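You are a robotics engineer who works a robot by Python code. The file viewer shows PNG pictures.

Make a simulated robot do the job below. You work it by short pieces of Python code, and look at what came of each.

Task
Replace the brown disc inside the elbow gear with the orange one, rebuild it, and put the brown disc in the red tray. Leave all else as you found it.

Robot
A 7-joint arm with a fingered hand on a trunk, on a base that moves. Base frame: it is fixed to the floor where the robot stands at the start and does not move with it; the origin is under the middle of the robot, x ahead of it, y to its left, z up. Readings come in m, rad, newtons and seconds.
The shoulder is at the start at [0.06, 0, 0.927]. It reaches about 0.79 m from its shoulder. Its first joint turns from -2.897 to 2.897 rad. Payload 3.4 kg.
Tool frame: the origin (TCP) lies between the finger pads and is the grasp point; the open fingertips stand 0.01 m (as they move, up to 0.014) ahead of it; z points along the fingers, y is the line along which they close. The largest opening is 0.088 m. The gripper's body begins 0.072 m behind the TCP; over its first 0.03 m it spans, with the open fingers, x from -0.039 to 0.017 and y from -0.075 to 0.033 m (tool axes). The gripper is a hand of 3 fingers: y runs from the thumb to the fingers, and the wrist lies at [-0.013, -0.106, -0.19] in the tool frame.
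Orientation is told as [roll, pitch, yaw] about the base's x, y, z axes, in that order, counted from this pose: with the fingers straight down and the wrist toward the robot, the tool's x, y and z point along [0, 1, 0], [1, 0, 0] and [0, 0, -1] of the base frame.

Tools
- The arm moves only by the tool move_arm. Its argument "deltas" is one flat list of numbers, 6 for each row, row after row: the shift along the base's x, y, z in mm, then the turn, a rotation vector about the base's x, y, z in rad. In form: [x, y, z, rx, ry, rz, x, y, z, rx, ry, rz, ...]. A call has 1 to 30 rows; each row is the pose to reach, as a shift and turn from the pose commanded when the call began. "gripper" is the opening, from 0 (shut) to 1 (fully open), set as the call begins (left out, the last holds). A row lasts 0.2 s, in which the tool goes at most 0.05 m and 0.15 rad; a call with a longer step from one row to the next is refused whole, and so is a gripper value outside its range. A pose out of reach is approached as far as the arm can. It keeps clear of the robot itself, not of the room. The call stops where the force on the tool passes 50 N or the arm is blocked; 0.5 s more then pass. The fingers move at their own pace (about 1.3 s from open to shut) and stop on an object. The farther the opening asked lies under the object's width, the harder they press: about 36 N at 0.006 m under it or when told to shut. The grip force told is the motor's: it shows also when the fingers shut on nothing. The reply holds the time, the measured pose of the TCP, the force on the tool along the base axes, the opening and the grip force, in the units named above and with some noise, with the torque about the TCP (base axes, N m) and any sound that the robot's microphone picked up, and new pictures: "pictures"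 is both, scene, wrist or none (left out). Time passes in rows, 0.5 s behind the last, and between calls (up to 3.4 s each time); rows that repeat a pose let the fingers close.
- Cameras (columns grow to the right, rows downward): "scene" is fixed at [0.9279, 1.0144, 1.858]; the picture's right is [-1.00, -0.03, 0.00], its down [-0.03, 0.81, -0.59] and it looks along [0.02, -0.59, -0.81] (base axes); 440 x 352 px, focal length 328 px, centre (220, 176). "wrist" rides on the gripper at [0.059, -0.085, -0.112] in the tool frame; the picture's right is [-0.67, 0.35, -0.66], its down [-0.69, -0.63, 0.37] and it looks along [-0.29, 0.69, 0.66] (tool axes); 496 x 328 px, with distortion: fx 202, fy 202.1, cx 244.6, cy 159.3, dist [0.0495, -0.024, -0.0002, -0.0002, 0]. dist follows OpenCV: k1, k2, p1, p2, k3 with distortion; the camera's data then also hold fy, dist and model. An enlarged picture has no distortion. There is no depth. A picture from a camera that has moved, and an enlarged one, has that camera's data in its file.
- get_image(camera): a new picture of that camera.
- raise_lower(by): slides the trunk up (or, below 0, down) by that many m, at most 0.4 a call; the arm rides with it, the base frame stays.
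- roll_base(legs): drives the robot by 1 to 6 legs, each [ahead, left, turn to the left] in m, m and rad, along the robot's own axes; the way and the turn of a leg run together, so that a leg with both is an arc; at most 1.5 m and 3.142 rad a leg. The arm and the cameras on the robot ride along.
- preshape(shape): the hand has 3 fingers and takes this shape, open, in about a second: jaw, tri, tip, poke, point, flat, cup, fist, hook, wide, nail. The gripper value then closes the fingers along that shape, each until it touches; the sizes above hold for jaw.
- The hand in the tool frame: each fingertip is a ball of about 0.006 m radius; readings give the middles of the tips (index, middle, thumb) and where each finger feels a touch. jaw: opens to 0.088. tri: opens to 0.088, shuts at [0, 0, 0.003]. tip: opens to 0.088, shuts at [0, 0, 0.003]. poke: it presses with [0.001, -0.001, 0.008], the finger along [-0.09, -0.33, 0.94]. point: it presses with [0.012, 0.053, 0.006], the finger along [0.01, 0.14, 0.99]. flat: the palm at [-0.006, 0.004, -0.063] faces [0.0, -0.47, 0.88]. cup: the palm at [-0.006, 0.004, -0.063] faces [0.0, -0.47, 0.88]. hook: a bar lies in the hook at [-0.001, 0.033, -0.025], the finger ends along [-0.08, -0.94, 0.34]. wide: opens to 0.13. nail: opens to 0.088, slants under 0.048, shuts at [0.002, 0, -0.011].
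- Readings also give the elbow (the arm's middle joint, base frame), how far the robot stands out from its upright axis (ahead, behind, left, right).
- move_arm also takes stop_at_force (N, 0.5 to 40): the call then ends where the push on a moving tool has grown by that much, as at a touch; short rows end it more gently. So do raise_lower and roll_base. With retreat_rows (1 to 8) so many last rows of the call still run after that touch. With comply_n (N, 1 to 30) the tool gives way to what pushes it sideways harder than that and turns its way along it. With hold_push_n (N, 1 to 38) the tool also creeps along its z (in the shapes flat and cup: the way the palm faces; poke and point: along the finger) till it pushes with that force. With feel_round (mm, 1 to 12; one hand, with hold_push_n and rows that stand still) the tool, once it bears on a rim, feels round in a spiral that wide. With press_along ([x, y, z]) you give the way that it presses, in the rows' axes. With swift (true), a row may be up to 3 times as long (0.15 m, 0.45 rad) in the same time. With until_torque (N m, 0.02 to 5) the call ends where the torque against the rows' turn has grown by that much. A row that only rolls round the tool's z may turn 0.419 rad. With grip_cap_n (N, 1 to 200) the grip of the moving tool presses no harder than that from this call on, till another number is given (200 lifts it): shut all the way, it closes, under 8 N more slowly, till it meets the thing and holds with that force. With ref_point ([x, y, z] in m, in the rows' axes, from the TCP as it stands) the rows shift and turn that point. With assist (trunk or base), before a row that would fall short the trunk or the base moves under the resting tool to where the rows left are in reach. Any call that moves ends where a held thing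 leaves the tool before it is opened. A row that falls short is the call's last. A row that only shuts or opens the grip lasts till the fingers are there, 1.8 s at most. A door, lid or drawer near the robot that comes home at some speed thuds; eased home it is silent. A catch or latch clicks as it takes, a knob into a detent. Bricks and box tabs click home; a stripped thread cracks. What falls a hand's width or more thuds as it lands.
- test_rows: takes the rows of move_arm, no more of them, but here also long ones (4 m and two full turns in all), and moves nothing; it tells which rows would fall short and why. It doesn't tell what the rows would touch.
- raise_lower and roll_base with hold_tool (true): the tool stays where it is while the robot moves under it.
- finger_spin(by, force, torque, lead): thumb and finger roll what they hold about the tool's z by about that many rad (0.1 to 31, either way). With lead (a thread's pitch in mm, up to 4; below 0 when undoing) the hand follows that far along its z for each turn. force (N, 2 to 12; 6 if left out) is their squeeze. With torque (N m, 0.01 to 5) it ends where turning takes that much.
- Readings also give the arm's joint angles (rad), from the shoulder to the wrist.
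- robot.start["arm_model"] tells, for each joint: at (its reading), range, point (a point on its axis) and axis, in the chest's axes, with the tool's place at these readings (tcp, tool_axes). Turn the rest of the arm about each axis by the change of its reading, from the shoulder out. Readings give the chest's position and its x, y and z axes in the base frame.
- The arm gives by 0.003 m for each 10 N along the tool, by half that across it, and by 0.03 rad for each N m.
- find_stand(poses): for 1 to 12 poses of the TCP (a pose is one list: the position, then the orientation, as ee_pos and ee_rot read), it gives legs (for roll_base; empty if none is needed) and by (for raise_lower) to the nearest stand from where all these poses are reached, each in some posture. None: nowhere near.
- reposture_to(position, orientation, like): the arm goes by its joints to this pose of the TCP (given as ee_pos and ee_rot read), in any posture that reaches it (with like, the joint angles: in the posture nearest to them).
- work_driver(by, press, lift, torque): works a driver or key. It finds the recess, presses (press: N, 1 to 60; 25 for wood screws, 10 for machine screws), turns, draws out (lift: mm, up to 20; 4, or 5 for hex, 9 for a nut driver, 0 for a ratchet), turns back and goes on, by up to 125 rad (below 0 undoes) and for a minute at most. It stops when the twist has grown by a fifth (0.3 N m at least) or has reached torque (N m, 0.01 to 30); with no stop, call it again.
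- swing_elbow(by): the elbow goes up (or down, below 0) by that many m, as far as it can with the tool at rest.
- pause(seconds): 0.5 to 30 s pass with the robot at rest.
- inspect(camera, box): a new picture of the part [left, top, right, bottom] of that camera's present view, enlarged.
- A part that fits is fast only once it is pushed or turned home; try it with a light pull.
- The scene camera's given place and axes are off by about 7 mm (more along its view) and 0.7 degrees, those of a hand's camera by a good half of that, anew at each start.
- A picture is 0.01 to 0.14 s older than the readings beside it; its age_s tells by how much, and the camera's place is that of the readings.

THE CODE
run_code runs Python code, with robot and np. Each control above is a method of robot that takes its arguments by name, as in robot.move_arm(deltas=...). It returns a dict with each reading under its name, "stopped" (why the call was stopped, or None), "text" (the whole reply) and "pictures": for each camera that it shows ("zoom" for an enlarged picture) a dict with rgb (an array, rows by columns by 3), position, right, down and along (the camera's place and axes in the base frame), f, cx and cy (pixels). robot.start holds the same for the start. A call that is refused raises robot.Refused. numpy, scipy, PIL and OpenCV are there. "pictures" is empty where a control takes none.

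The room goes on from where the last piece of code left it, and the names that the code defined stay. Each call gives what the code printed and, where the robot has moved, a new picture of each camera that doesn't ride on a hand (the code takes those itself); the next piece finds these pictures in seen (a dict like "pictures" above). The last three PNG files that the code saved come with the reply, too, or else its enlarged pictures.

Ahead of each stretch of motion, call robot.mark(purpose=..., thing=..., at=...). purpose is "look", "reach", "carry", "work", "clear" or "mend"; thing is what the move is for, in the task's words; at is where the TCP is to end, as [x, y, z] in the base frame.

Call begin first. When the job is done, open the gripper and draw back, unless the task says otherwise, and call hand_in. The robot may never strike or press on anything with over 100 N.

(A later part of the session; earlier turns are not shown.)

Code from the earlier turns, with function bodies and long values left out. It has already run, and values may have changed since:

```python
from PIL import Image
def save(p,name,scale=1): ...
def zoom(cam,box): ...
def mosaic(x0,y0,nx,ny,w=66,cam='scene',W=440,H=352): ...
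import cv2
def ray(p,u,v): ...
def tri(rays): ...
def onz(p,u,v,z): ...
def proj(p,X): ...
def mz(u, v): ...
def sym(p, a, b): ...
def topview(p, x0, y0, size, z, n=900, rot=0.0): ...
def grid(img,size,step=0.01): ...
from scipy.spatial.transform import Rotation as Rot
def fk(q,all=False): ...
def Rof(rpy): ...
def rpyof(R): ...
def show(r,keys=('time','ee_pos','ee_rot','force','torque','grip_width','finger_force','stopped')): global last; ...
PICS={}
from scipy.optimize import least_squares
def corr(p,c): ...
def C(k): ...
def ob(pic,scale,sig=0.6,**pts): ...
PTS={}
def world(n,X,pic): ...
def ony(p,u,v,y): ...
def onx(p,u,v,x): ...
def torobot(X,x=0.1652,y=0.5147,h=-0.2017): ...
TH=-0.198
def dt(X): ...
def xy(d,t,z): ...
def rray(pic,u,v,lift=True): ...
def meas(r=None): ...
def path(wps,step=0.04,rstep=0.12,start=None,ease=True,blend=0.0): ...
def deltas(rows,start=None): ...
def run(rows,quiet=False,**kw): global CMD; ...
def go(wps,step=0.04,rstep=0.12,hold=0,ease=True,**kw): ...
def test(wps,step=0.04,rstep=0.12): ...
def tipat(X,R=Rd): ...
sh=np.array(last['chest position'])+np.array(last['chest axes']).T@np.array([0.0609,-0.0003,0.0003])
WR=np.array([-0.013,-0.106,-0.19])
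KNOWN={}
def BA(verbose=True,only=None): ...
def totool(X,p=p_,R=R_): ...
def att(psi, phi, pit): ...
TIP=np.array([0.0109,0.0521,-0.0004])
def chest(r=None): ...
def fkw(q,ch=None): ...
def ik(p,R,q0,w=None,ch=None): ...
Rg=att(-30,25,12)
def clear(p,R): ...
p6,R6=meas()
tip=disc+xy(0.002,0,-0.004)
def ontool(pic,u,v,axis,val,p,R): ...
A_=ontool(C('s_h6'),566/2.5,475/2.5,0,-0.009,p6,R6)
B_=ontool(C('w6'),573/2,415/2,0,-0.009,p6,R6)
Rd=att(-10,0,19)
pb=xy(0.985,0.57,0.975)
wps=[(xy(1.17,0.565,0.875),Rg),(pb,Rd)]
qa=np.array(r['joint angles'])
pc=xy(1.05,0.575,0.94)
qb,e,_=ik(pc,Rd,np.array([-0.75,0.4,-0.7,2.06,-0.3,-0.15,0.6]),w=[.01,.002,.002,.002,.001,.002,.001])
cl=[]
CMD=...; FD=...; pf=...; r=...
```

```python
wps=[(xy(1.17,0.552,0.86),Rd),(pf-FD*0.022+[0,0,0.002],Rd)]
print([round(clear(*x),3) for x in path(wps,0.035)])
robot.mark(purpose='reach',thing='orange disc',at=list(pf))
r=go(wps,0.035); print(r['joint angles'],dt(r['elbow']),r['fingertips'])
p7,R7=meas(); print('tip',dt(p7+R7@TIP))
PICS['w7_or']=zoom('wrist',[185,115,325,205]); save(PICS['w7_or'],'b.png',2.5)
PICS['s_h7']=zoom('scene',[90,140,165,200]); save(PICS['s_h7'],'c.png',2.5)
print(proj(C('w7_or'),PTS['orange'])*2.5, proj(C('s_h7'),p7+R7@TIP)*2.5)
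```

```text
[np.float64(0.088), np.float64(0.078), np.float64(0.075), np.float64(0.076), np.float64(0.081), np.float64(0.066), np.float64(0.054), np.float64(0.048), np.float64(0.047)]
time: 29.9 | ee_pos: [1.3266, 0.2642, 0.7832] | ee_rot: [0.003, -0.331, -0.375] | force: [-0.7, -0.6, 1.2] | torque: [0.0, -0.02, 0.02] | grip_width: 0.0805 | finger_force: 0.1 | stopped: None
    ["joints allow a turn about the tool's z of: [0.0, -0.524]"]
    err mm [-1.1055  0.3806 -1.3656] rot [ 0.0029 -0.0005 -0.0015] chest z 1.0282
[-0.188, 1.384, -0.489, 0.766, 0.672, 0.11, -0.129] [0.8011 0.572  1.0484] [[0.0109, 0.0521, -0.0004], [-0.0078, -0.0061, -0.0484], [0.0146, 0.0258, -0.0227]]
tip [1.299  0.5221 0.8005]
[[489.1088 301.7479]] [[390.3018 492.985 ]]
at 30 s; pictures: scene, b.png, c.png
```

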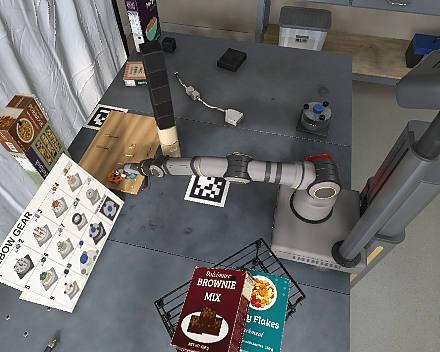

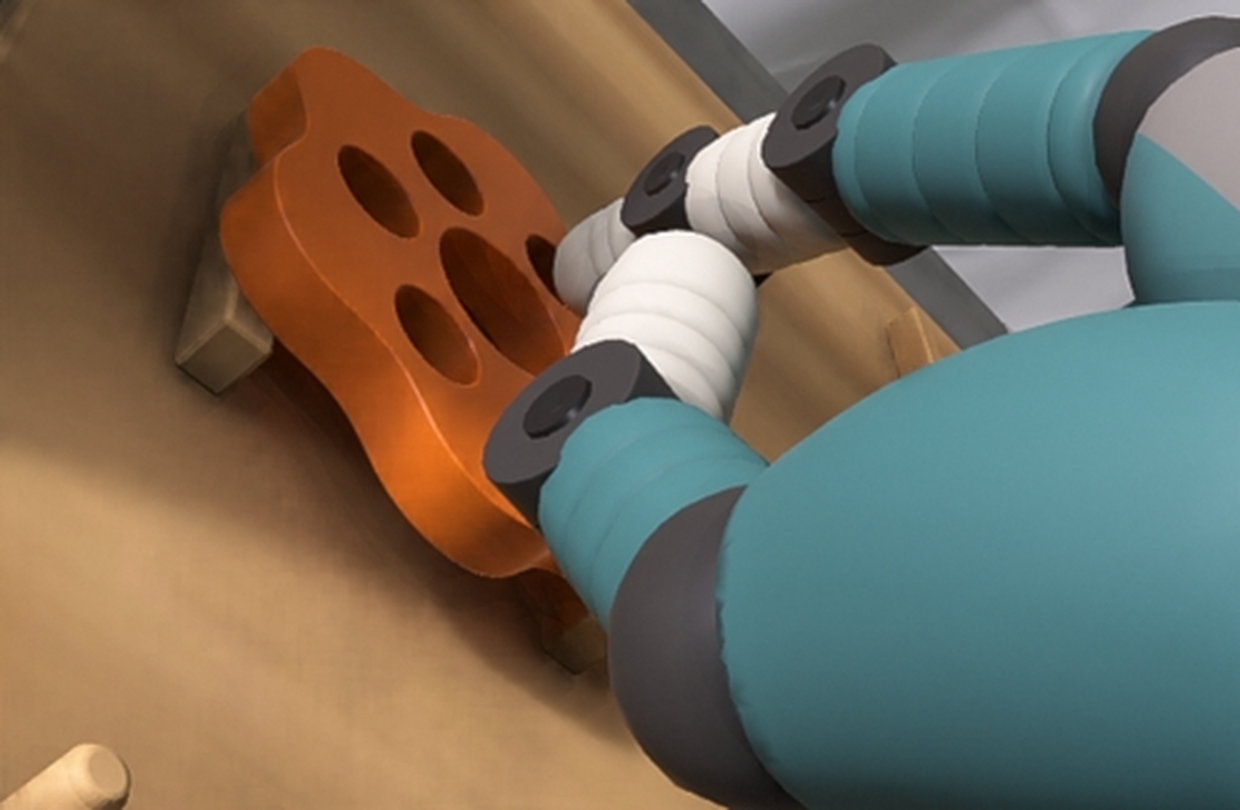

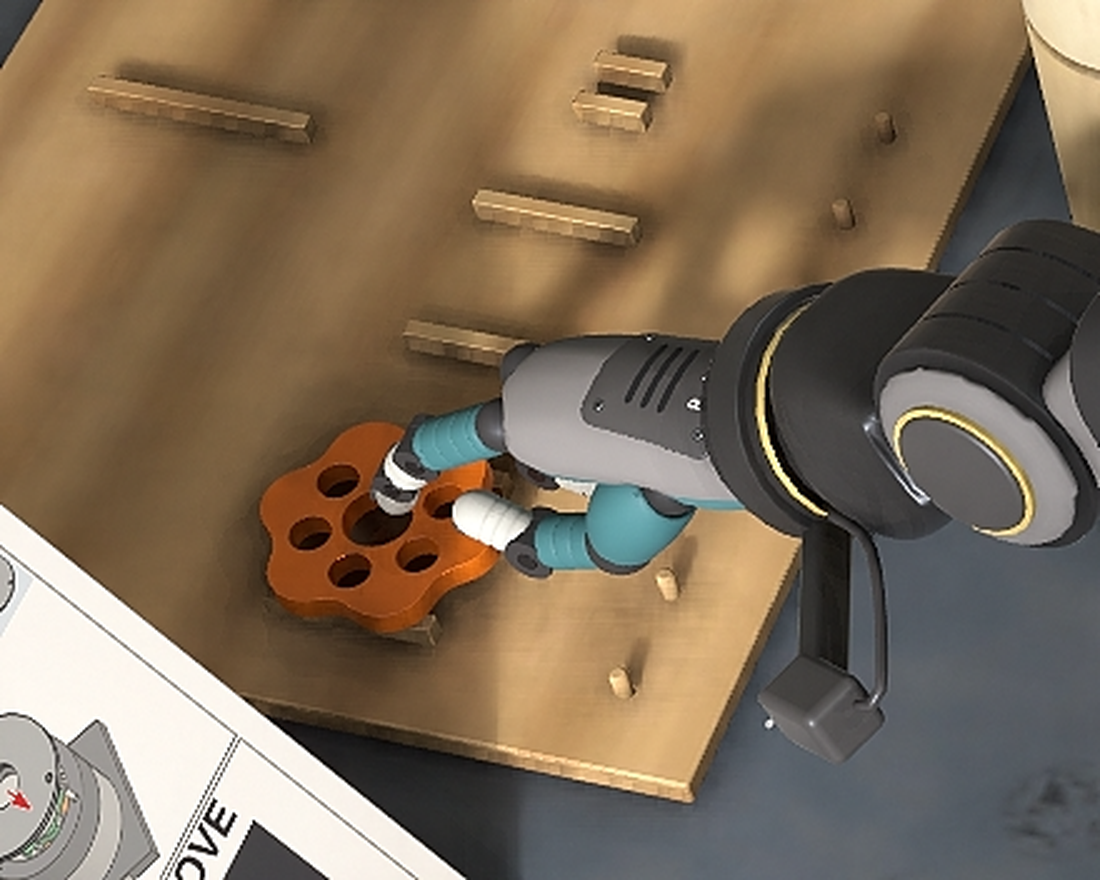

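```python
KNOWN['tip7']=(p7+R7@TIP,0.001)
ob('w7_or',2.5,oh1=(437,335),oh6=(378,191),oh5=(446,173)); ob('w7_or',2.5,1.2,tip7=(596,272)); ob('s_h7',2.5,1.2,tip7=(395,495))
zt=BA(only=['orange','oh1','oh6','oh5','tip7'])
hole=onz(C('w7_or'),505/2.5,303/2.5,PTS['oh1'][2]); print(dt(hole))
disc=PTS['orange'].copy(); ERR=p7-CMD[0]
tip=disc+xy(0.002,0,-0.003)
robot.mark(purpose='reach',thing='orange disc',at=list(tip-Rd@TIP))
r=go([(tip-R7@TIP-ERR,Rd)],0.006,stop_at_force=4); p8,R8=meas(); print('tip',dt(p8+R8@TIP),r['fingertips'])
PICS['w8_or']=zoom('wrist',[185,115,325,205]); save(PICS['w8_or'],'b.png',2)
PICS['s_h8']=zoom('scene',[90,140,165,200]); save(PICS['s_h8'],'c.png',2)
```

```text
w [-0.0011  0.0002  0.0028 -0.0078  0.0058  0.0036] [0.0008 0.0008 0.0014 0.0014 0.0018 0.0016]
s [ 0.0043 -0.0005 -0.0096 -0.0066 -0.0084  0.0044] [0.0025 0.0033 0.002  0.0025 0.0017 0.0008]
table 0.7620960132663995 0.001217661243473282
oh1 [1.371  0.2658 0.7855] dt [1.2919 0.5303 0.7855] [0.0011 0.0009 0.001 ]
oh5 [1.4024 0.2594 0.7855] dt [1.3239 0.5302 0.7855] [0.0011 0.0009 0.001 ]
oh6 [1.3885 0.2718 0.7855] dt [1.3079 0.5396 0.7855] [0.0011 0.0009 0.001 ]
orange [1.3848 0.2535 0.7854] dt [1.3078 0.521  0.7854] [0.0011 0.0009 0.001 ]
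tip7 [1.3758 0.2561 0.7991] dt [1.2986 0.5217 0.7991] [0.0009 0.0008 0.0009]
res ('w3', 'tag2') [3.3757 1.0933]
[1.309  0.5196 0.7855]
time: 31.3 | ee_pos: [1.339, 0.2617, 0.7654] | ee_rot: [-0.002, -0.331, -0.374] | force: [0.9, 0.0, 0.0] | torque: [0.0, 0.03, -0.01] | grip_width: 0.0805 | finger_force: 0.0 | stopped: None
    ["joints allow a turn about the tool's z of: [0.0, 0.0]"]
    err mm [ 0.8834  1.0956 -1.0353] rot [-0.0015  0.0013 -0.0021] chest z 1.0282
tip [1.3117 0.5221 0.7827] [[0.0109, 0.0521, -0.0004], [-0.0078, -0.0061, -0.0484], [0.0146, 0.0258, -0.0227]]
at 31 s; pictures: scene, b.png, c.png
```

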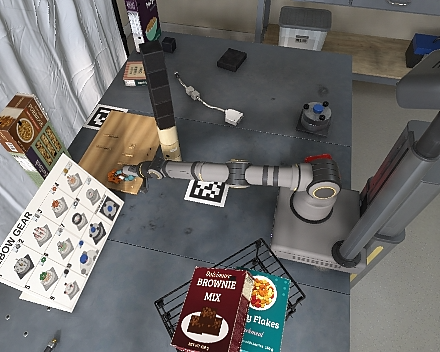

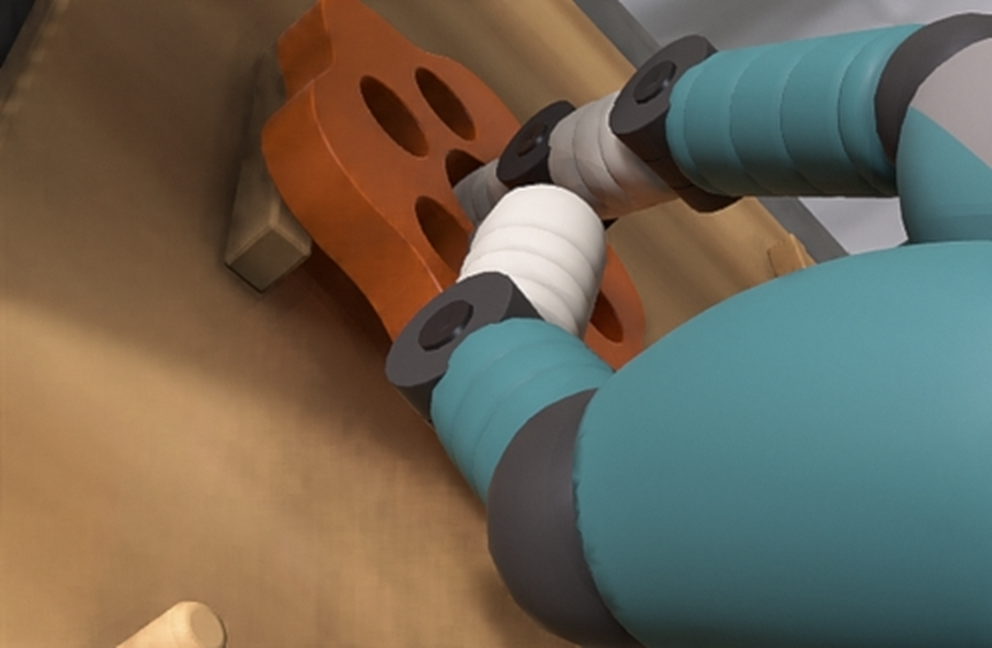

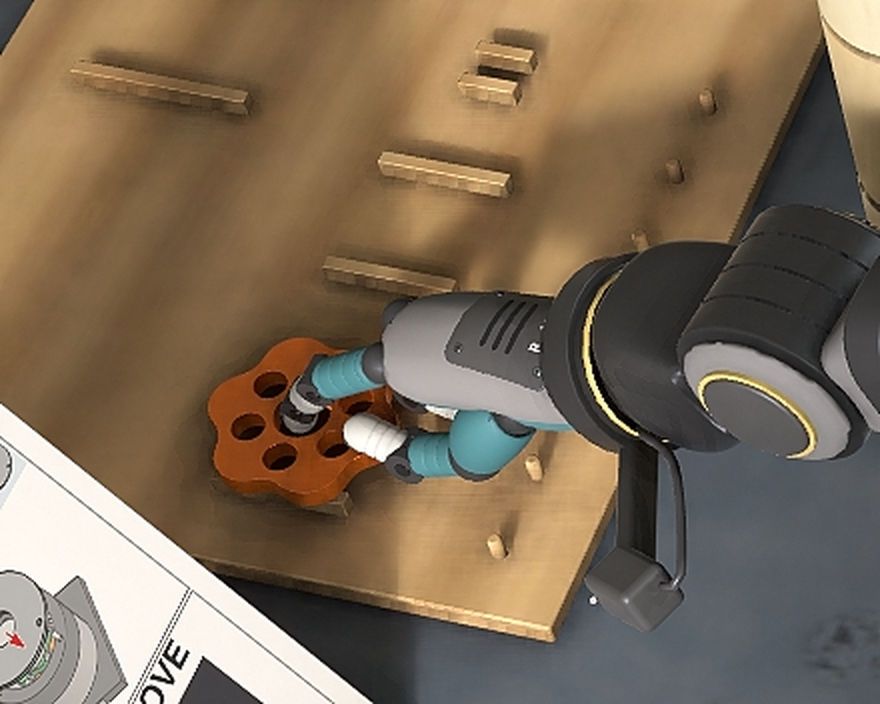

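```python
Re=att(-10,0,14)
t_end=xy(1.2855,0.521,0.7825)
robot.mark(purpose='work',thing='orange disc',at=list(t_end-Re@TIP))
r=go([(t_end-Re@TIP+[0,0,0.001],Re)],0.005,stop_at_force=6); p9,R9=meas(); print('tip',dt(p9+R9@TIP))
PICS['s_h9']=zoom('scene',[90,140,165,200]); save(PICS['s_h9'],'a.png',2)
robot.mark(purpose='clear',thing='orange disc',at=list(CMD[0]+[0,0,0.03]))
r=go([(CMD[0]+xy(0.0005,0,0.008),Re),(CMD[0]+xy(-0.002,0,0.03),Re)],0.012)
PICS['w10_or']=zoom('wrist',[170,120,320,220]); save(PICS['w10_or'],'b.png',2.5)
PICS['s_h10']=zoom('scene',[90,140,165,200]); save(PICS['s_h10'],'c.png',2.5)
```

```text
time: 33.3 | ee_pos: [1.313, 0.2662, 0.7697] | ee_rot: [0.001, -0.246, -0.372] | force: [-0.2, 0.1, 0.5] | torque: [-0.02, -0.04, 0.03] | grip_width: 0.0805 | finger_force: 0.1 | stopped: None
    ["joints allow a turn about the tool's z of: [0.524, -0.524]"]
    err mm [ 1.093   0.0362 -0.8078] rot [ 0.0003 -0.0019  0.0008] chest z 1.0282
tip [1.2865 0.5213 0.7828]
time: 34.6 | ee_pos: [1.3097, 0.2672, 0.8002] | ee_rot: [0.001, -0.246, -0.372] | force: [-0.6, -0.4, -0.6] | torque: [-0.01, -0.03, 0.0] | grip_width: 0.0805 | finger_force: 0.0 | stopped: None
    ["joints allow a turn about the tool's z of: [0.524, -0.698]"]
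    err mm [-0.2461  0.6428 -0.3078] rot [ 0.0003 -0.0019  0.0008] chest z 1.0282
at 35 s; pictures: scene, a.png, b.png, c.png
```

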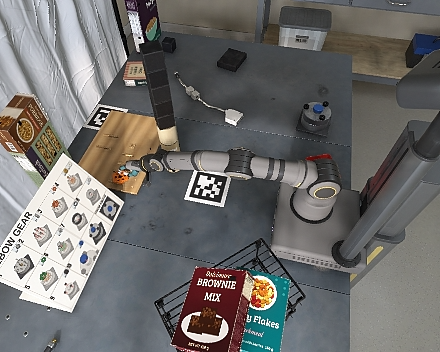

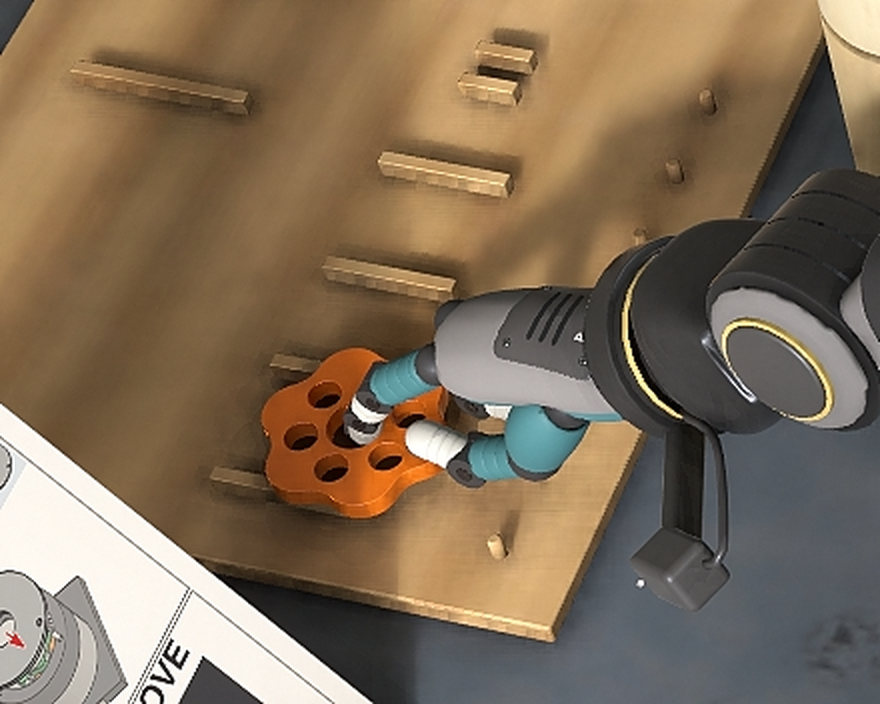

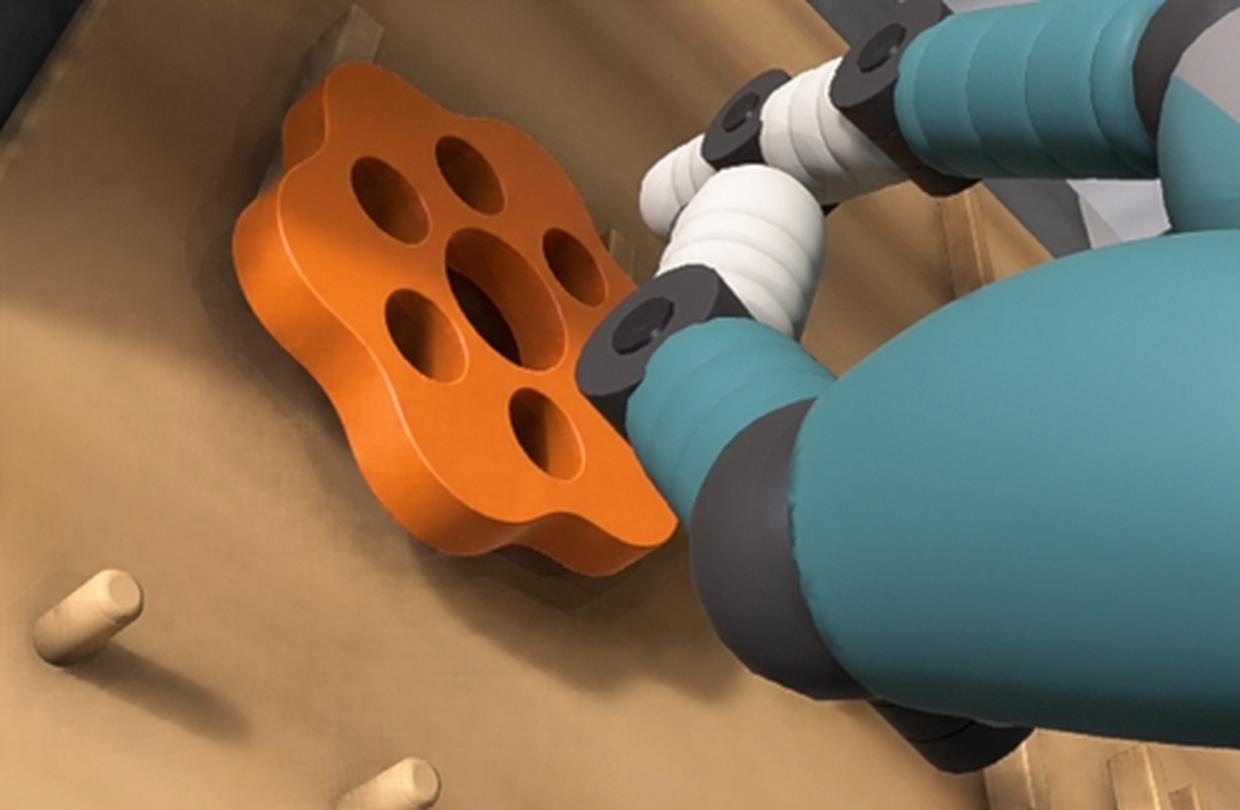

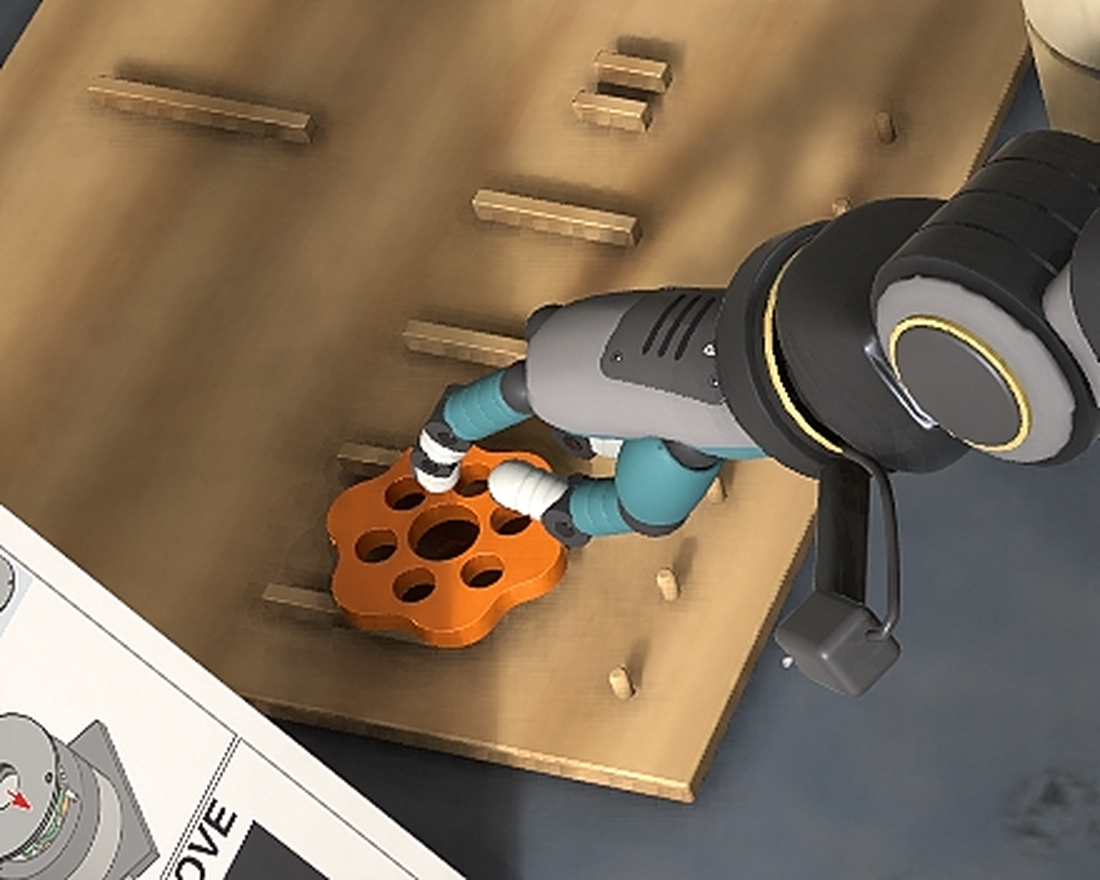

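```python
H={}
for n,a,b in [('c',(505,299),(444,531)),('h1',(426,336),(482,571)),('h6',(390,200),(414,585)),('h5',(469,174),(376,546)),('h4',(575,267),(405,494))]:
    X,e=tri([ray(C('w10_or'),a[0]/2.5,a[1]/2.5),ray(C('s_h10'),b[0]/2.5,b[1]/2.5)]); H[n]=X; print(n,dt(X),e[0])
dc=(H['h1']+H['h4'])/4+H['c']/2; print(dt(dc))
v=dt(H['h4'])-dt(H['h1']); print('hole axis az',np.degrees(np.arctan2(v[1],v[0])))
for phi,pit in [(48,2),(50,2),(52,2)]:
    Rp=att(-59,phi,pit); p=dc+[0,0,-0.004]+xy(-0.001,0,0)-Rp@[0,0,0.003]
    print(phi,np.linalg.norm(p+Rp@WR-(sh-[0,0,0.0488])),dt(p+Rp@WR),'body',dt(p+Rp@[-0.039,-0.075,-0.072]),dt(p+Rp@[-0.039,0.033,-0.072]))
    wps=[(p+xy(-0.02,0,0.04),Rp),(p+xy(-0.004,0,0.012),Rp),(p,Rp)]
    test(wps); print([round(clear(*x),3) for x in path(wps)])
```

```text
c [1.2874 0.5219 0.7865] 2.980627955011389e-05
h1 [1.2717 0.5319 0.7865] 0.00027450142784624874
h6 [1.2882 0.5405 0.7864] 0.0002319068605349582
h5 [1.3036 0.5308 0.7867] 0.00016106792164379458
h4 [1.3031 0.5122 0.7866] 0.0003581582431456947
[1.2874 0.522  0.7865]
hole axis az -32.17144220101976
48 0.5726842307972273 [1.0993 0.538  0.8982] body [1.1773 0.5447 0.8011] [1.2329 0.4522 0.8048]
12 every row is in reach
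fingertips at the last pose, as now bent (base frame): [[1.386, 0.212, 0.795], [1.321, 0.251, 0.811], [1.364, 0.232, 0.812]]
[np.float64(0.041), np.float64(0.039), np.float64(0.038), np.float64(0.039), np.float64(0.04), np.float64(0.043), np.float64(0.046), np.float64(0.05), np.float64(0.056), np.float64(0.062), np.float64(0.066), np.float64(0.067)]
50 0.5706325197898997 [1.0959 0.5357 0.8928] body [1.1767 0.5443 0.7982] [1.2323 0.4518 0.802 ]
12 every row is in reach
fingertips at the last pose, as now bent (base frame): [[1.386, 0.212, 0.795], [1.32, 0.25, 0.809], [1.363, 0.232, 0.812]]
[np.float64(0.041), np.float64(0.038), np.float64(0.037), np.float64(0.037), np.float64(0.039), np.float64(0.041), np.float64(0.044), np.float64(0.049), np.float64(0.054), np.float64(0.06), np.float64(0.064), np.float64(0.066)]
52 0.568847705774084 [1.0927 0.5336 0.8873] body [1.1763 0.5439 0.7953] [1.2319 0.4514 0.7991]
12 every row is in reach
fingertips at the last pose, as now bent (base frame): [[1.385, 0.212, 0.795], [1.319, 0.25, 0.807], [1.362, 0.231, 0.811]]
[np.float64(0.04), np.float64(0.038), np.float64(0.036), np.float64(0.036), np.float64(0.037), np.float64(0.039), np.float64(0.043), np.float64(0.047), np.float64(0.052), np.float64(0.059), np.float64(0.063), np.float64(0.064)]
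at 35 s; pictures: scene
```

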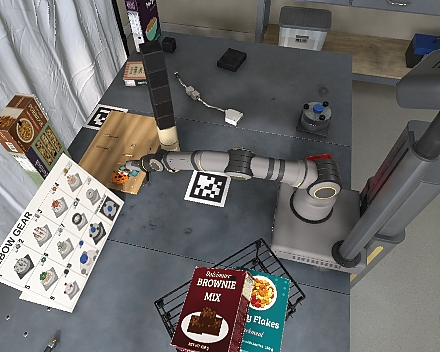

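```python
Rp=att(-61,52,2); pg=dc+[0,0,-0.0045]+xy(-0.001,0,0)-Rp@[0,0,0.003]
wps=[(pg+xy(-0.016,0.004,0.036),Rp)]
print([round(clear(*x),3) for x in path(wps)])
robot.mark(purpose='reach',thing='orange disc',at=list(pg))
r=go(wps); print(r['joint angles'],dt(r['elbow']))
r=robot.preshape(shape='tip'); show(r); print(r['fingertips'])
p11,R11=meas(); print([dt(p11+R11@np.array(f)) for f in r['fingertips']])
PICS['w11']=robot.get_image(camera='wrist')['pictures']['wrist']; save(PICS['w11'],'a.png',2.5)
PICS['s_h11']=zoom('scene',[95,135,175,200]); save(PICS['s_h11'],'c.png',2.5)
```

```text
[np.float64(0.041), np.float64(0.039), np.float64(0.039), np.float64(0.039), np.float64(0.041), np.float64(0.044), np.float64(0.049), np.float64(0.054), np.float64(0.06), np.float64(0.063), np.float64(0.062)]
time: 37.4 | ee_pos: [1.3468, 0.2649, 0.8201] | ee_rot: [0.908, -0.038, -1.26] | force: [-0.2, 0.2, 0.1] | torque: [0.04, -0.01, -0.02] | grip_width: 0.0805 | finger_force: 0.1 | stopped: None
    ["joints allow a turn about the tool's z of: [0.0, 0.0]"]
    err mm [ 0.0321 -0.2503  0.2582] rot [-0.0028 -0.0014  0.0027] chest z 1.0283
[-0.25, 1.351, -0.531, 0.876, 1.389, -0.059, 0.347] [0.7975 0.5887 1.0585]
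time: 38.3 | ee_pos: [1.3468, 0.2651, 0.8204] | ee_rot: [0.909, -0.036, -1.258] | force: [1.2, -0.3, -0.5] | torque: [-0.02, 0.03, -0.02] | grip_width: 0.0768 | finger_force: 0.0 | stopped: None
[[0.001, 0.0497, 0.0016], [-0.0064, -0.0042, -0.0411], [0.0027, -0.0458, 0.0013]]
[array([1.2943, 0.4824, 0.822 ]), array([1.2342, 0.5114, 0.8404]), array([1.2483, 0.5661, 0.8201])]
at 39 s; pictures: scene, a.png, c.png
```

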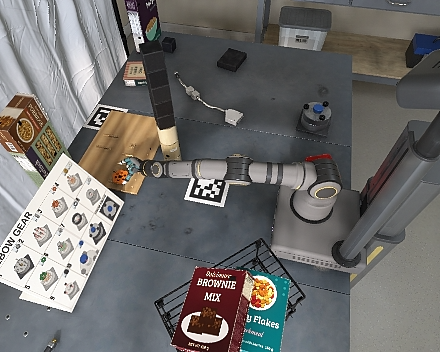

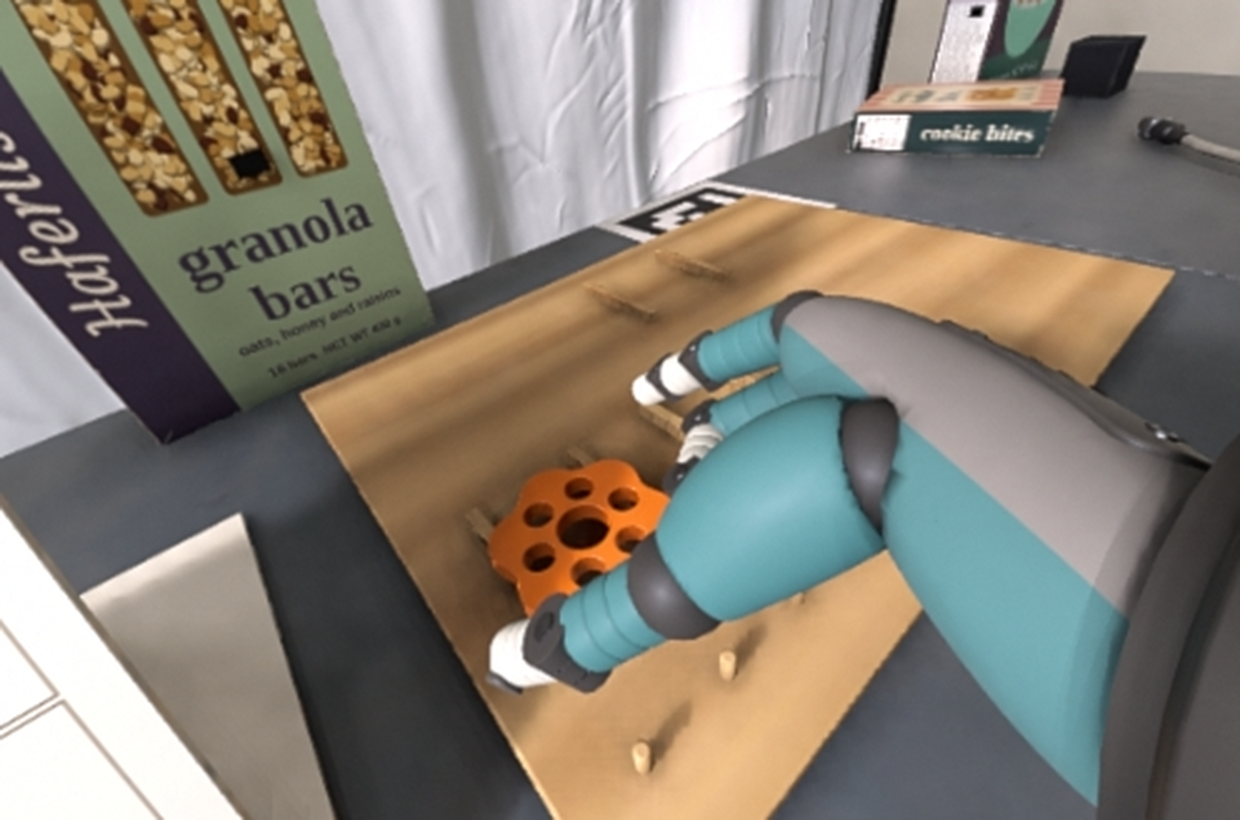

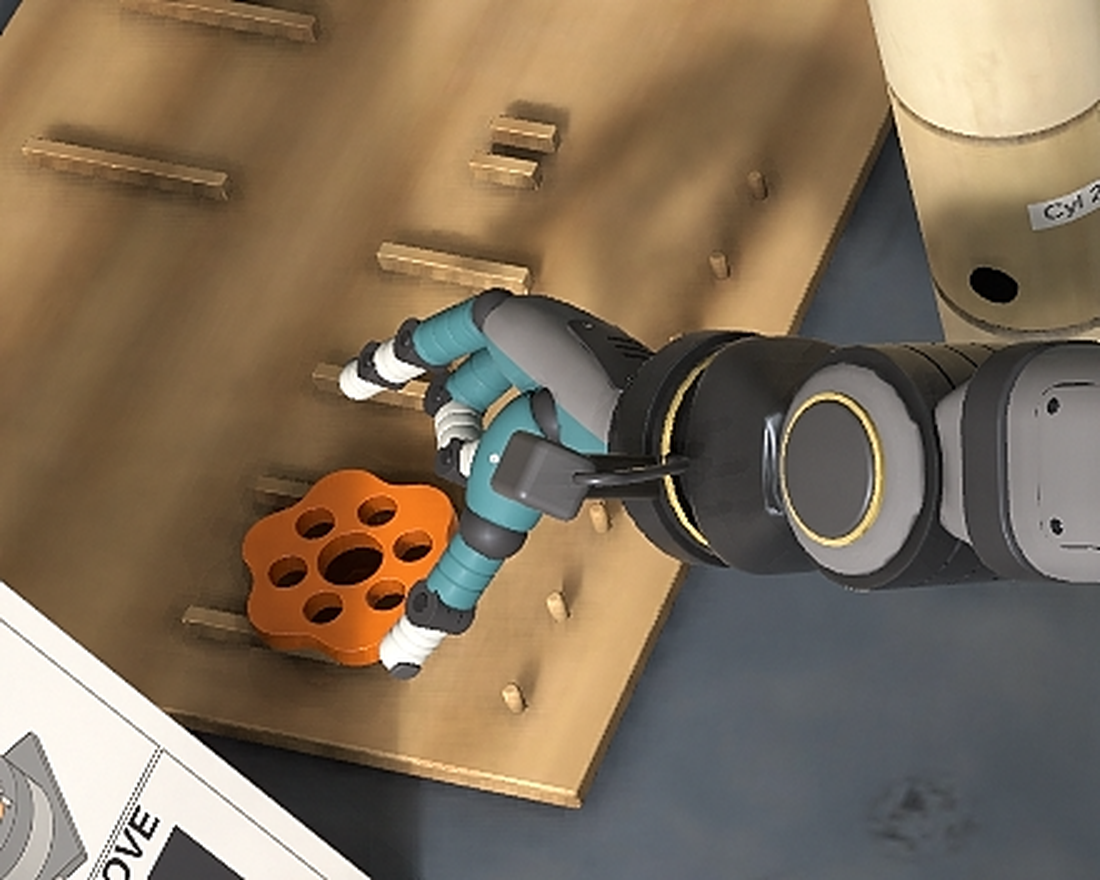

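```python
PICS['w11_f']=zoom('wrist',[215,135,325,210]); save(PICS['w11_f'],'a.png',2.5)
PICS['s_f11']=zoom('scene',[112,150,148,186]); save(PICS['s_f11'],'b.png',2.5)
def overlay(key,pts,name,scale=2.5,r=3):
    p=C(key); im=np.array(Image.fromarray(np.asarray(p['rgb'])).resize((int(p['rgb'].shape[1]*scale),int(p['rgb'].shape[0]*scale)),Image.LANCZOS))
    cols=[(0,255,0),(255,0,255),(0,255,255),(255,255,0),(255,0,0)]
    for k,grp in enumerate(pts):
        for u,v in proj(p,np.array(grp))*scale:
            if abs(u)<5000 and abs(v)<5000: cv2.circle(im,(int(round(u*8-4)),int(round(v*8-4))),int(r*8),cols[k%5],-1,cv2.LINE_AA,3)
    Image.fromarray(im).save(name)
F=[p11+R11@np.array(f) for f in last['fingertips']]
overlay('w11_f',[F],'a.png'); overlay('s_f11',[F],'b.png')
```

```text
at 39 s; pictures: a.png, b.png
```

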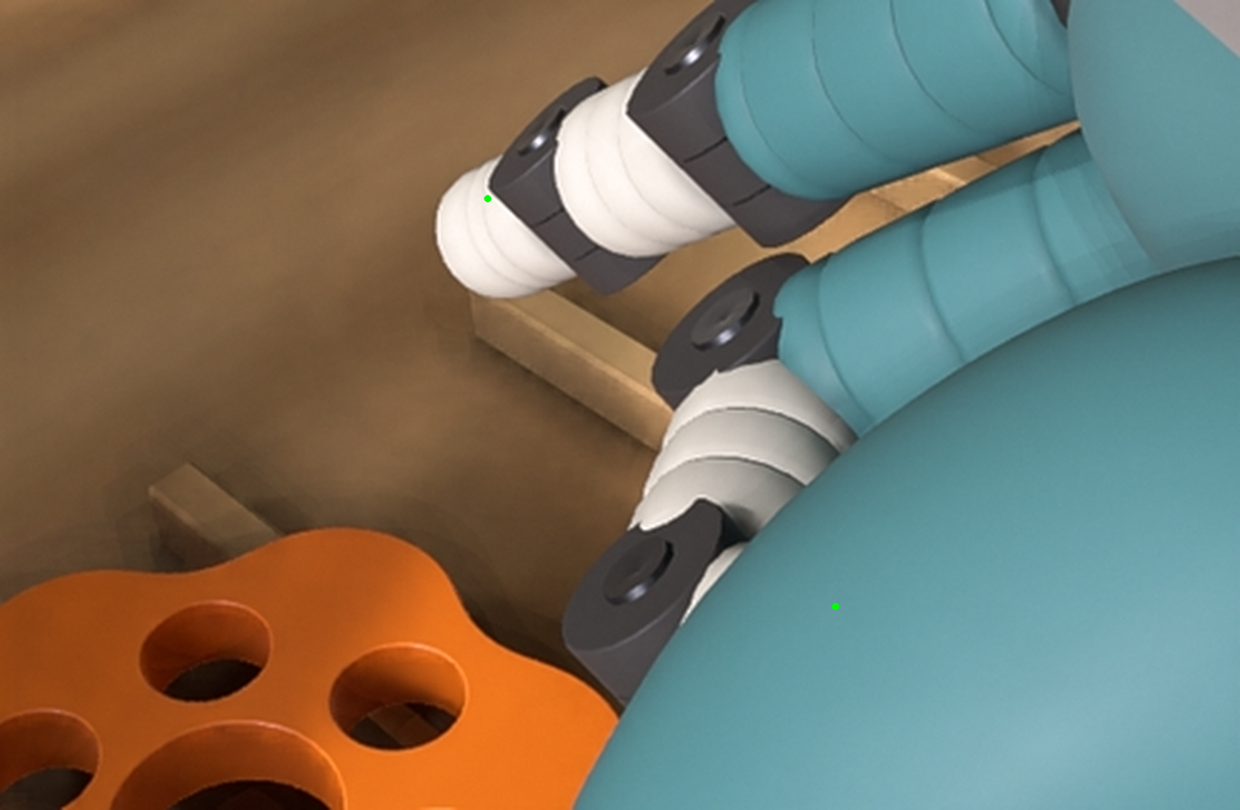

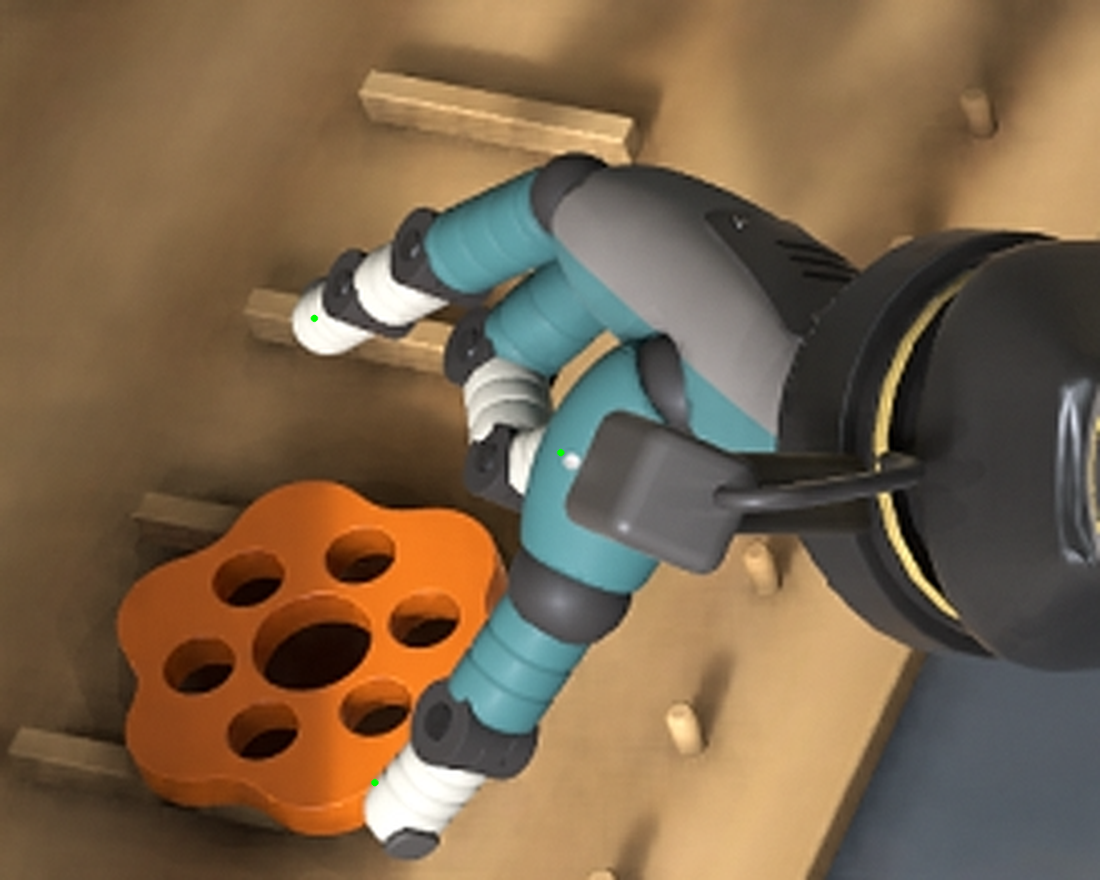

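```python
J={}
for n,a,b in [('PIP',(724,318),(468,352)),('DIP',(637,570),(483,465)),('idx',(502,232),(326,322))]:
    X,e=tri([ray(C('w11_f'),a[0]/2.5,a[1]/2.5),ray(C('s_f11'),b[0]/2.5,b[1]/2.5)]); J[n]=totool(X,p11,R11); print(n,J[n],e[0])
X,e=tri([ray(C('w11'),519/2.5,657/2.5),ray(C('s_f11'),402/2.5,812/2.5)]); print('thumb',totool(X,p11,R11),e[0])
def outline(c,az,n=120,z=None):
    a=np.linspace(0,2*np.pi,n,endpoint=False); rr=0.03125+0.00225*np.cos(6*(a-az))
    return np.c_[c[0]+rr*np.cos(a),c[1]+rr*np.sin(a),0*a+(c[2] if z is None else z)]
O=outline(dc,TH+np.radians(-2))
for phi in (45,48,50,52):
    R=att(-61,phi,2); p=dc+[0,0,-0.004]+xy(-0.001,0,0)-R@[0,0,0.003]
    out=[]
    for s in np.linspace(0,1,5):
        for dx in (-0.0065,):
            c=p+R@(J['PIP']*(1-s)+J['DIP']*s+[dx,0,0])
            out.append(np.linalg.norm(O-c,axis=1).min())
    print(phi,np.round(out,4),dt(p+R@(J['PIP']+[-0.013,0,0])),dt(p+R@(J['DIP']+[-0.013,0,0])))
```

```text
PIP [-0.0051  0.0265 -0.0256] 3.977611419564009e-05
DIP [-0.0068  0.0054 -0.0232] 1.555669365589057e-05
idx [-0.0033  0.0519  0.0041] 0.0005229551519051987
thumb [-0.0025 -0.048   0.0031] 0.0011115584565726706
45 [0.0111 0.0084 0.0072 0.0065 0.0054] [1.2702 0.4831 0.7908] [1.2605 0.5016 0.7872]
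48 [0.0102 0.0071 0.0057 0.0049 0.0039] [1.27   0.4828 0.7891] [1.2603 0.5015 0.7855]
50 [0.0097 0.0063 0.0047 0.0039 0.0029] [1.2698 0.4827 0.7879] [1.2603 0.5014 0.7844]
52 [0.0092 0.0056 0.0037 0.0028 0.0019] [1.2697 0.4826 0.7868] [1.2603 0.5013 0.7832]
at 39 s; pictures: none, as the robot has not moved
```

```python
Rp=att(-61,49,2); pg=dc+[0,0,-0.004]+xy(-0.0012,0,0)-Rp@[0,0.001,0.003]
r=go([(pg+xy(-0.003,0,0.012),Rp)],0.02)
ERR=meas()[0]-CMD[0]
r=go([(pg-ERR*[0.5,0.5,1],Rp)],0.005,stop_at_force=4); p12,R12=meas(); print((p12-pg)*1000,r['fingertips'],r['joint angles'])
PICS['w12']=zoom('wrist',[170,125,370,295]); save(PICS['w12'],'a.png',2.5)
PICS['s_f12']=zoom('scene',[100,150,160,198]); save(PICS['s_f12'],'b.png',2.5)
```

```text
time: 39.8 | ee_pos: [1.3584, 0.2608, 0.796] | ee_rot: [0.856, -0.034, -1.263] | force: [-0.7, 0.6, 0.8] | torque: [0.04, -0.03, 0.05] | grip_width: 0.0825 | finger_force: 0.1 | stopped: None
    ["joints allow a turn about the tool's z of: [0.175, 0.0]"]
    err mm [ 0.0782  1.1027 -0.4281] rot [ 0.0011 -0.0005 -0.0003] chest z 1.0286
time: 41.4 | ee_pos: [1.3608, 0.2575, 0.7845] | ee_rot: [0.856, -0.034, -1.263] | force: [1.1, 0.4, -0.3] | torque: [-0.02, -0.01, -0.01] | grip_width: 0.0825 | finger_force: 0.0 | stopped: None
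    ["joints allow a turn about the tool's z of: [0.0, 0.0]"]
    err mm [-0.4241 -1.0558 -0.3561] rot [ 0.0011 -0.0005 -0.0003] chest z 1.0286
[-0.4632 -1.6071  0.0719] [[0.0013, 0.0484, 0.0021], [-0.0072, -0.0032, -0.0399], [0.0006, -0.0495, 0.0008]] [0.003, 1.56, 0.044, 0.45, 1.904, -0.288, -0.745]
at 41 s; pictures: scene, a.png, b.png
```

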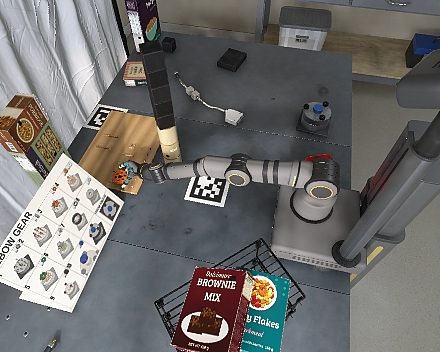

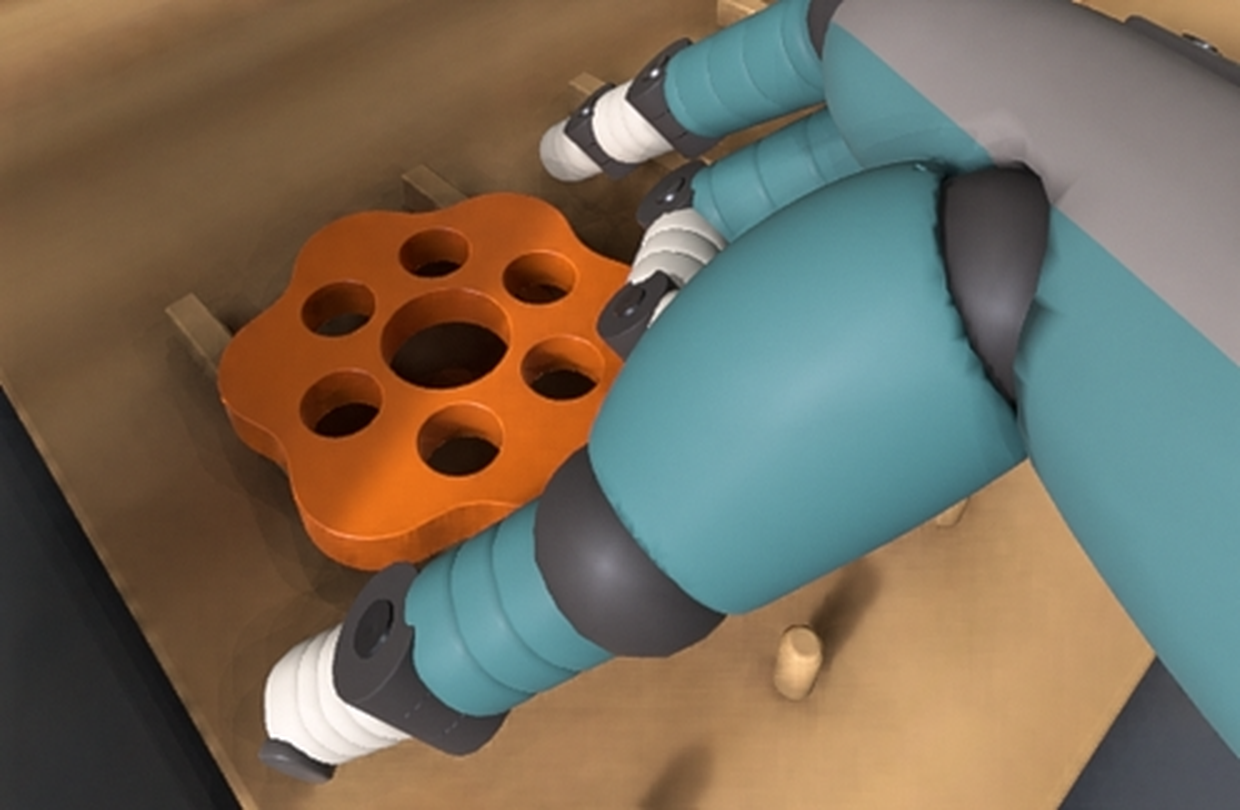

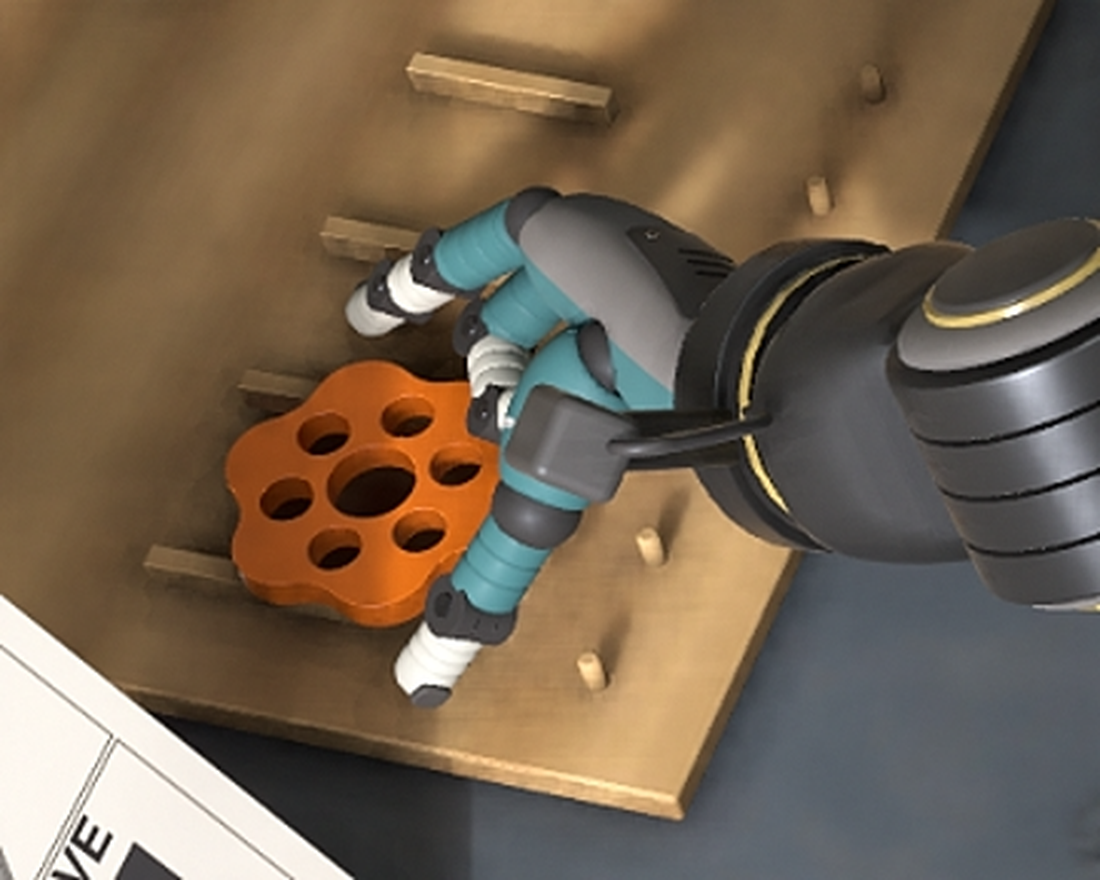

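```python
def fitdisc(key,pts,scale,p0,az0,rh=0.0185,level=False):
    cam=C(key)
    def model(x):
        R=Rot.from_rotvec([x[4],x[5],0]).as_matrix()
        return np.array([x[:3]+(0 if k is None else R@np.array([rh*np.cos(x[3]+k*np.pi/3),rh*np.sin(x[3]+k*np.pi/3),0])) for k,_ in pts])
    uv=np.array([q for _,q in pts])/scale
    s=least_squares(lambda x:np.r_[(proj(cam,model(x))-uv).ravel(),x[4:]*(1000 if level else 3)],np.r_[p0,az0,0,0])
    return s.x,np.abs(s.fun).max()
x,e=fitdisc('w12',[(None,(446,337)),(0,(434,252)),(-1,(540,277)),(-2,(562,367)),(3,(460,439)),(2,(341,402)),(1,(338,308))],2.5,dc,TH-0.56)
print(dt(x[:3]),np.degrees(x[3]-TH),x[4:],e)
mid=x[:3]-[0,0,0.004]; print('mid in tool',totool(mid,p12,R12))
for n,uv in [('idx',(570,150)),('thumb',(318,690))]:
    for xx in (0,): print(n,ontool(C('w12'),uv[0]/2.5,uv[1]/2.5,0,0.0005,p12,R12))
for f in last['fingertips']: print(dt(p12+R12@np.array(f)))
```

```text
[1.2871 0.5237 0.7848] -32.3694786212894 [0.0012 0.0012] 0.2768629031856449
mid in tool [ 0.0004 -0.0015  0.0061]
idx [ 0.0005  0.0436 -0.0017]
thumb [ 0.0005 -0.0528 -0.0019]
[1.3091 0.479  0.7858]
[1.2512 0.5067 0.8051]
[1.2605 0.5639 0.7827]
at 41 s; pictures: none, as the robot has not moved
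```

```python
Rp2=att(-61,50.5,2)
rows=path([(CMD[0]+xy(0.0015,0.0025,-0.0003),Rp2)],0.003)
print(robot.test_rows(deltas=deltas(rows))['text'])
r=run(rows)
robot.mark(purpose='reach',thing='orange disc',at=list(CMD[0]))
r=run([tuple(CMD)],gripper=0.0,grip_cap_n=12); print(r['text'])
PICS['w13']=zoom('wrist',[170,125,370,295]); save(PICS['w13'],'a.png',2.5)
PICS['s_f13']=zoom('scene',[100,150,160,198]); save(PICS['s_f13'],'b.png',2.5)
```

```text
every row is in reach
fingertips at the last pose, as now bent (base frame): [[1.38, 0.215, 0.786], [1.328, 0.254, 0.805], [1.349, 0.309, 0.782]]
time: 42.0 | ee_pos: [1.3635, 0.2603, 0.7838] | ee_rot: [0.882, -0.034, -1.264] | force: [0.4, 0.0, 0.8] | torque: [0.03, 0.02, 0.0] | grip_width: 0.0825 | finger_force: 0.0 | stopped: None
    ["joints allow a turn about the tool's z of: [0.0, 0.0]"]
    err mm [ 0.3135 -0.4118 -0.7561] rot [ 0.001  -0.0003 -0.0013] chest z 1.0286
time: 43.6 | ee_pos: [1.3635, 0.2601, 0.7838] | ee_rot: [0.882, -0.032, -1.264] | force: [0.2, -0.1, -0.7] | torque: [0.01, 0.02, -0.01] | grip_width: 0.0627 | finger_force: 12.2 | stopped: None
    ['mean force: [-0.1, -0.14, 0.17]', 'touch: [[-0.0001, 0.0371, 0.0034], -, [0.001, -0.0314, 0.0034]]', "joints allow a turn about the tool's z of: [0.0, 0.0]"]
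    err mm [ 0.3135 -0.6118 -0.7561] rot [ 0.003   0.0003 -0.0013] chest z 1.0286
time: 43.6
ee_pos: [1.3635, 0.2601, 0.7838]
ee_rot: [0.882, -0.032, -1.264]
force: [0.2, -0.1, -0.7]
mean force: [-0.1, -0.14, 0.17]
torque: [0.01, 0.02, -0.01]
grip_width: 0.0627
finger_force: 12.2
shape: tip
fingertips: [[-0.0007, 0.0364, 0.0041], [-0.0073, -0.0035, -0.0451], [-0.001, -0.0343, 0.0027]]
touch: [[-0.0001, 0.0371, 0.0034], -, [0.001, -0.0314, 0.0034]]
joint angles: [-0.007, 1.578, 0.014, 0.433, 1.885, -0.269, -0.679]
elbow: [0.8911, 0.3722, 0.992]
joints allow a turn about the tool's z of: [0.0, 0.0]
trunk travel left (down, up): [-0.502, 0.088]
robot x, y, heading: [0.5735, 0.4368, -0.202]
stands out: [0.835, 0.276, 0.276, 0.26]
chest position: [0.5774, 0.4337, 1.0286]
chest axes: [[0.98, -0.1988, -0.0003], [0.1988, 0.98, -0.0005], [0.0004, 0.0005, 1.0]]
at 44 s; pictures: scene, a.png, b.png
```

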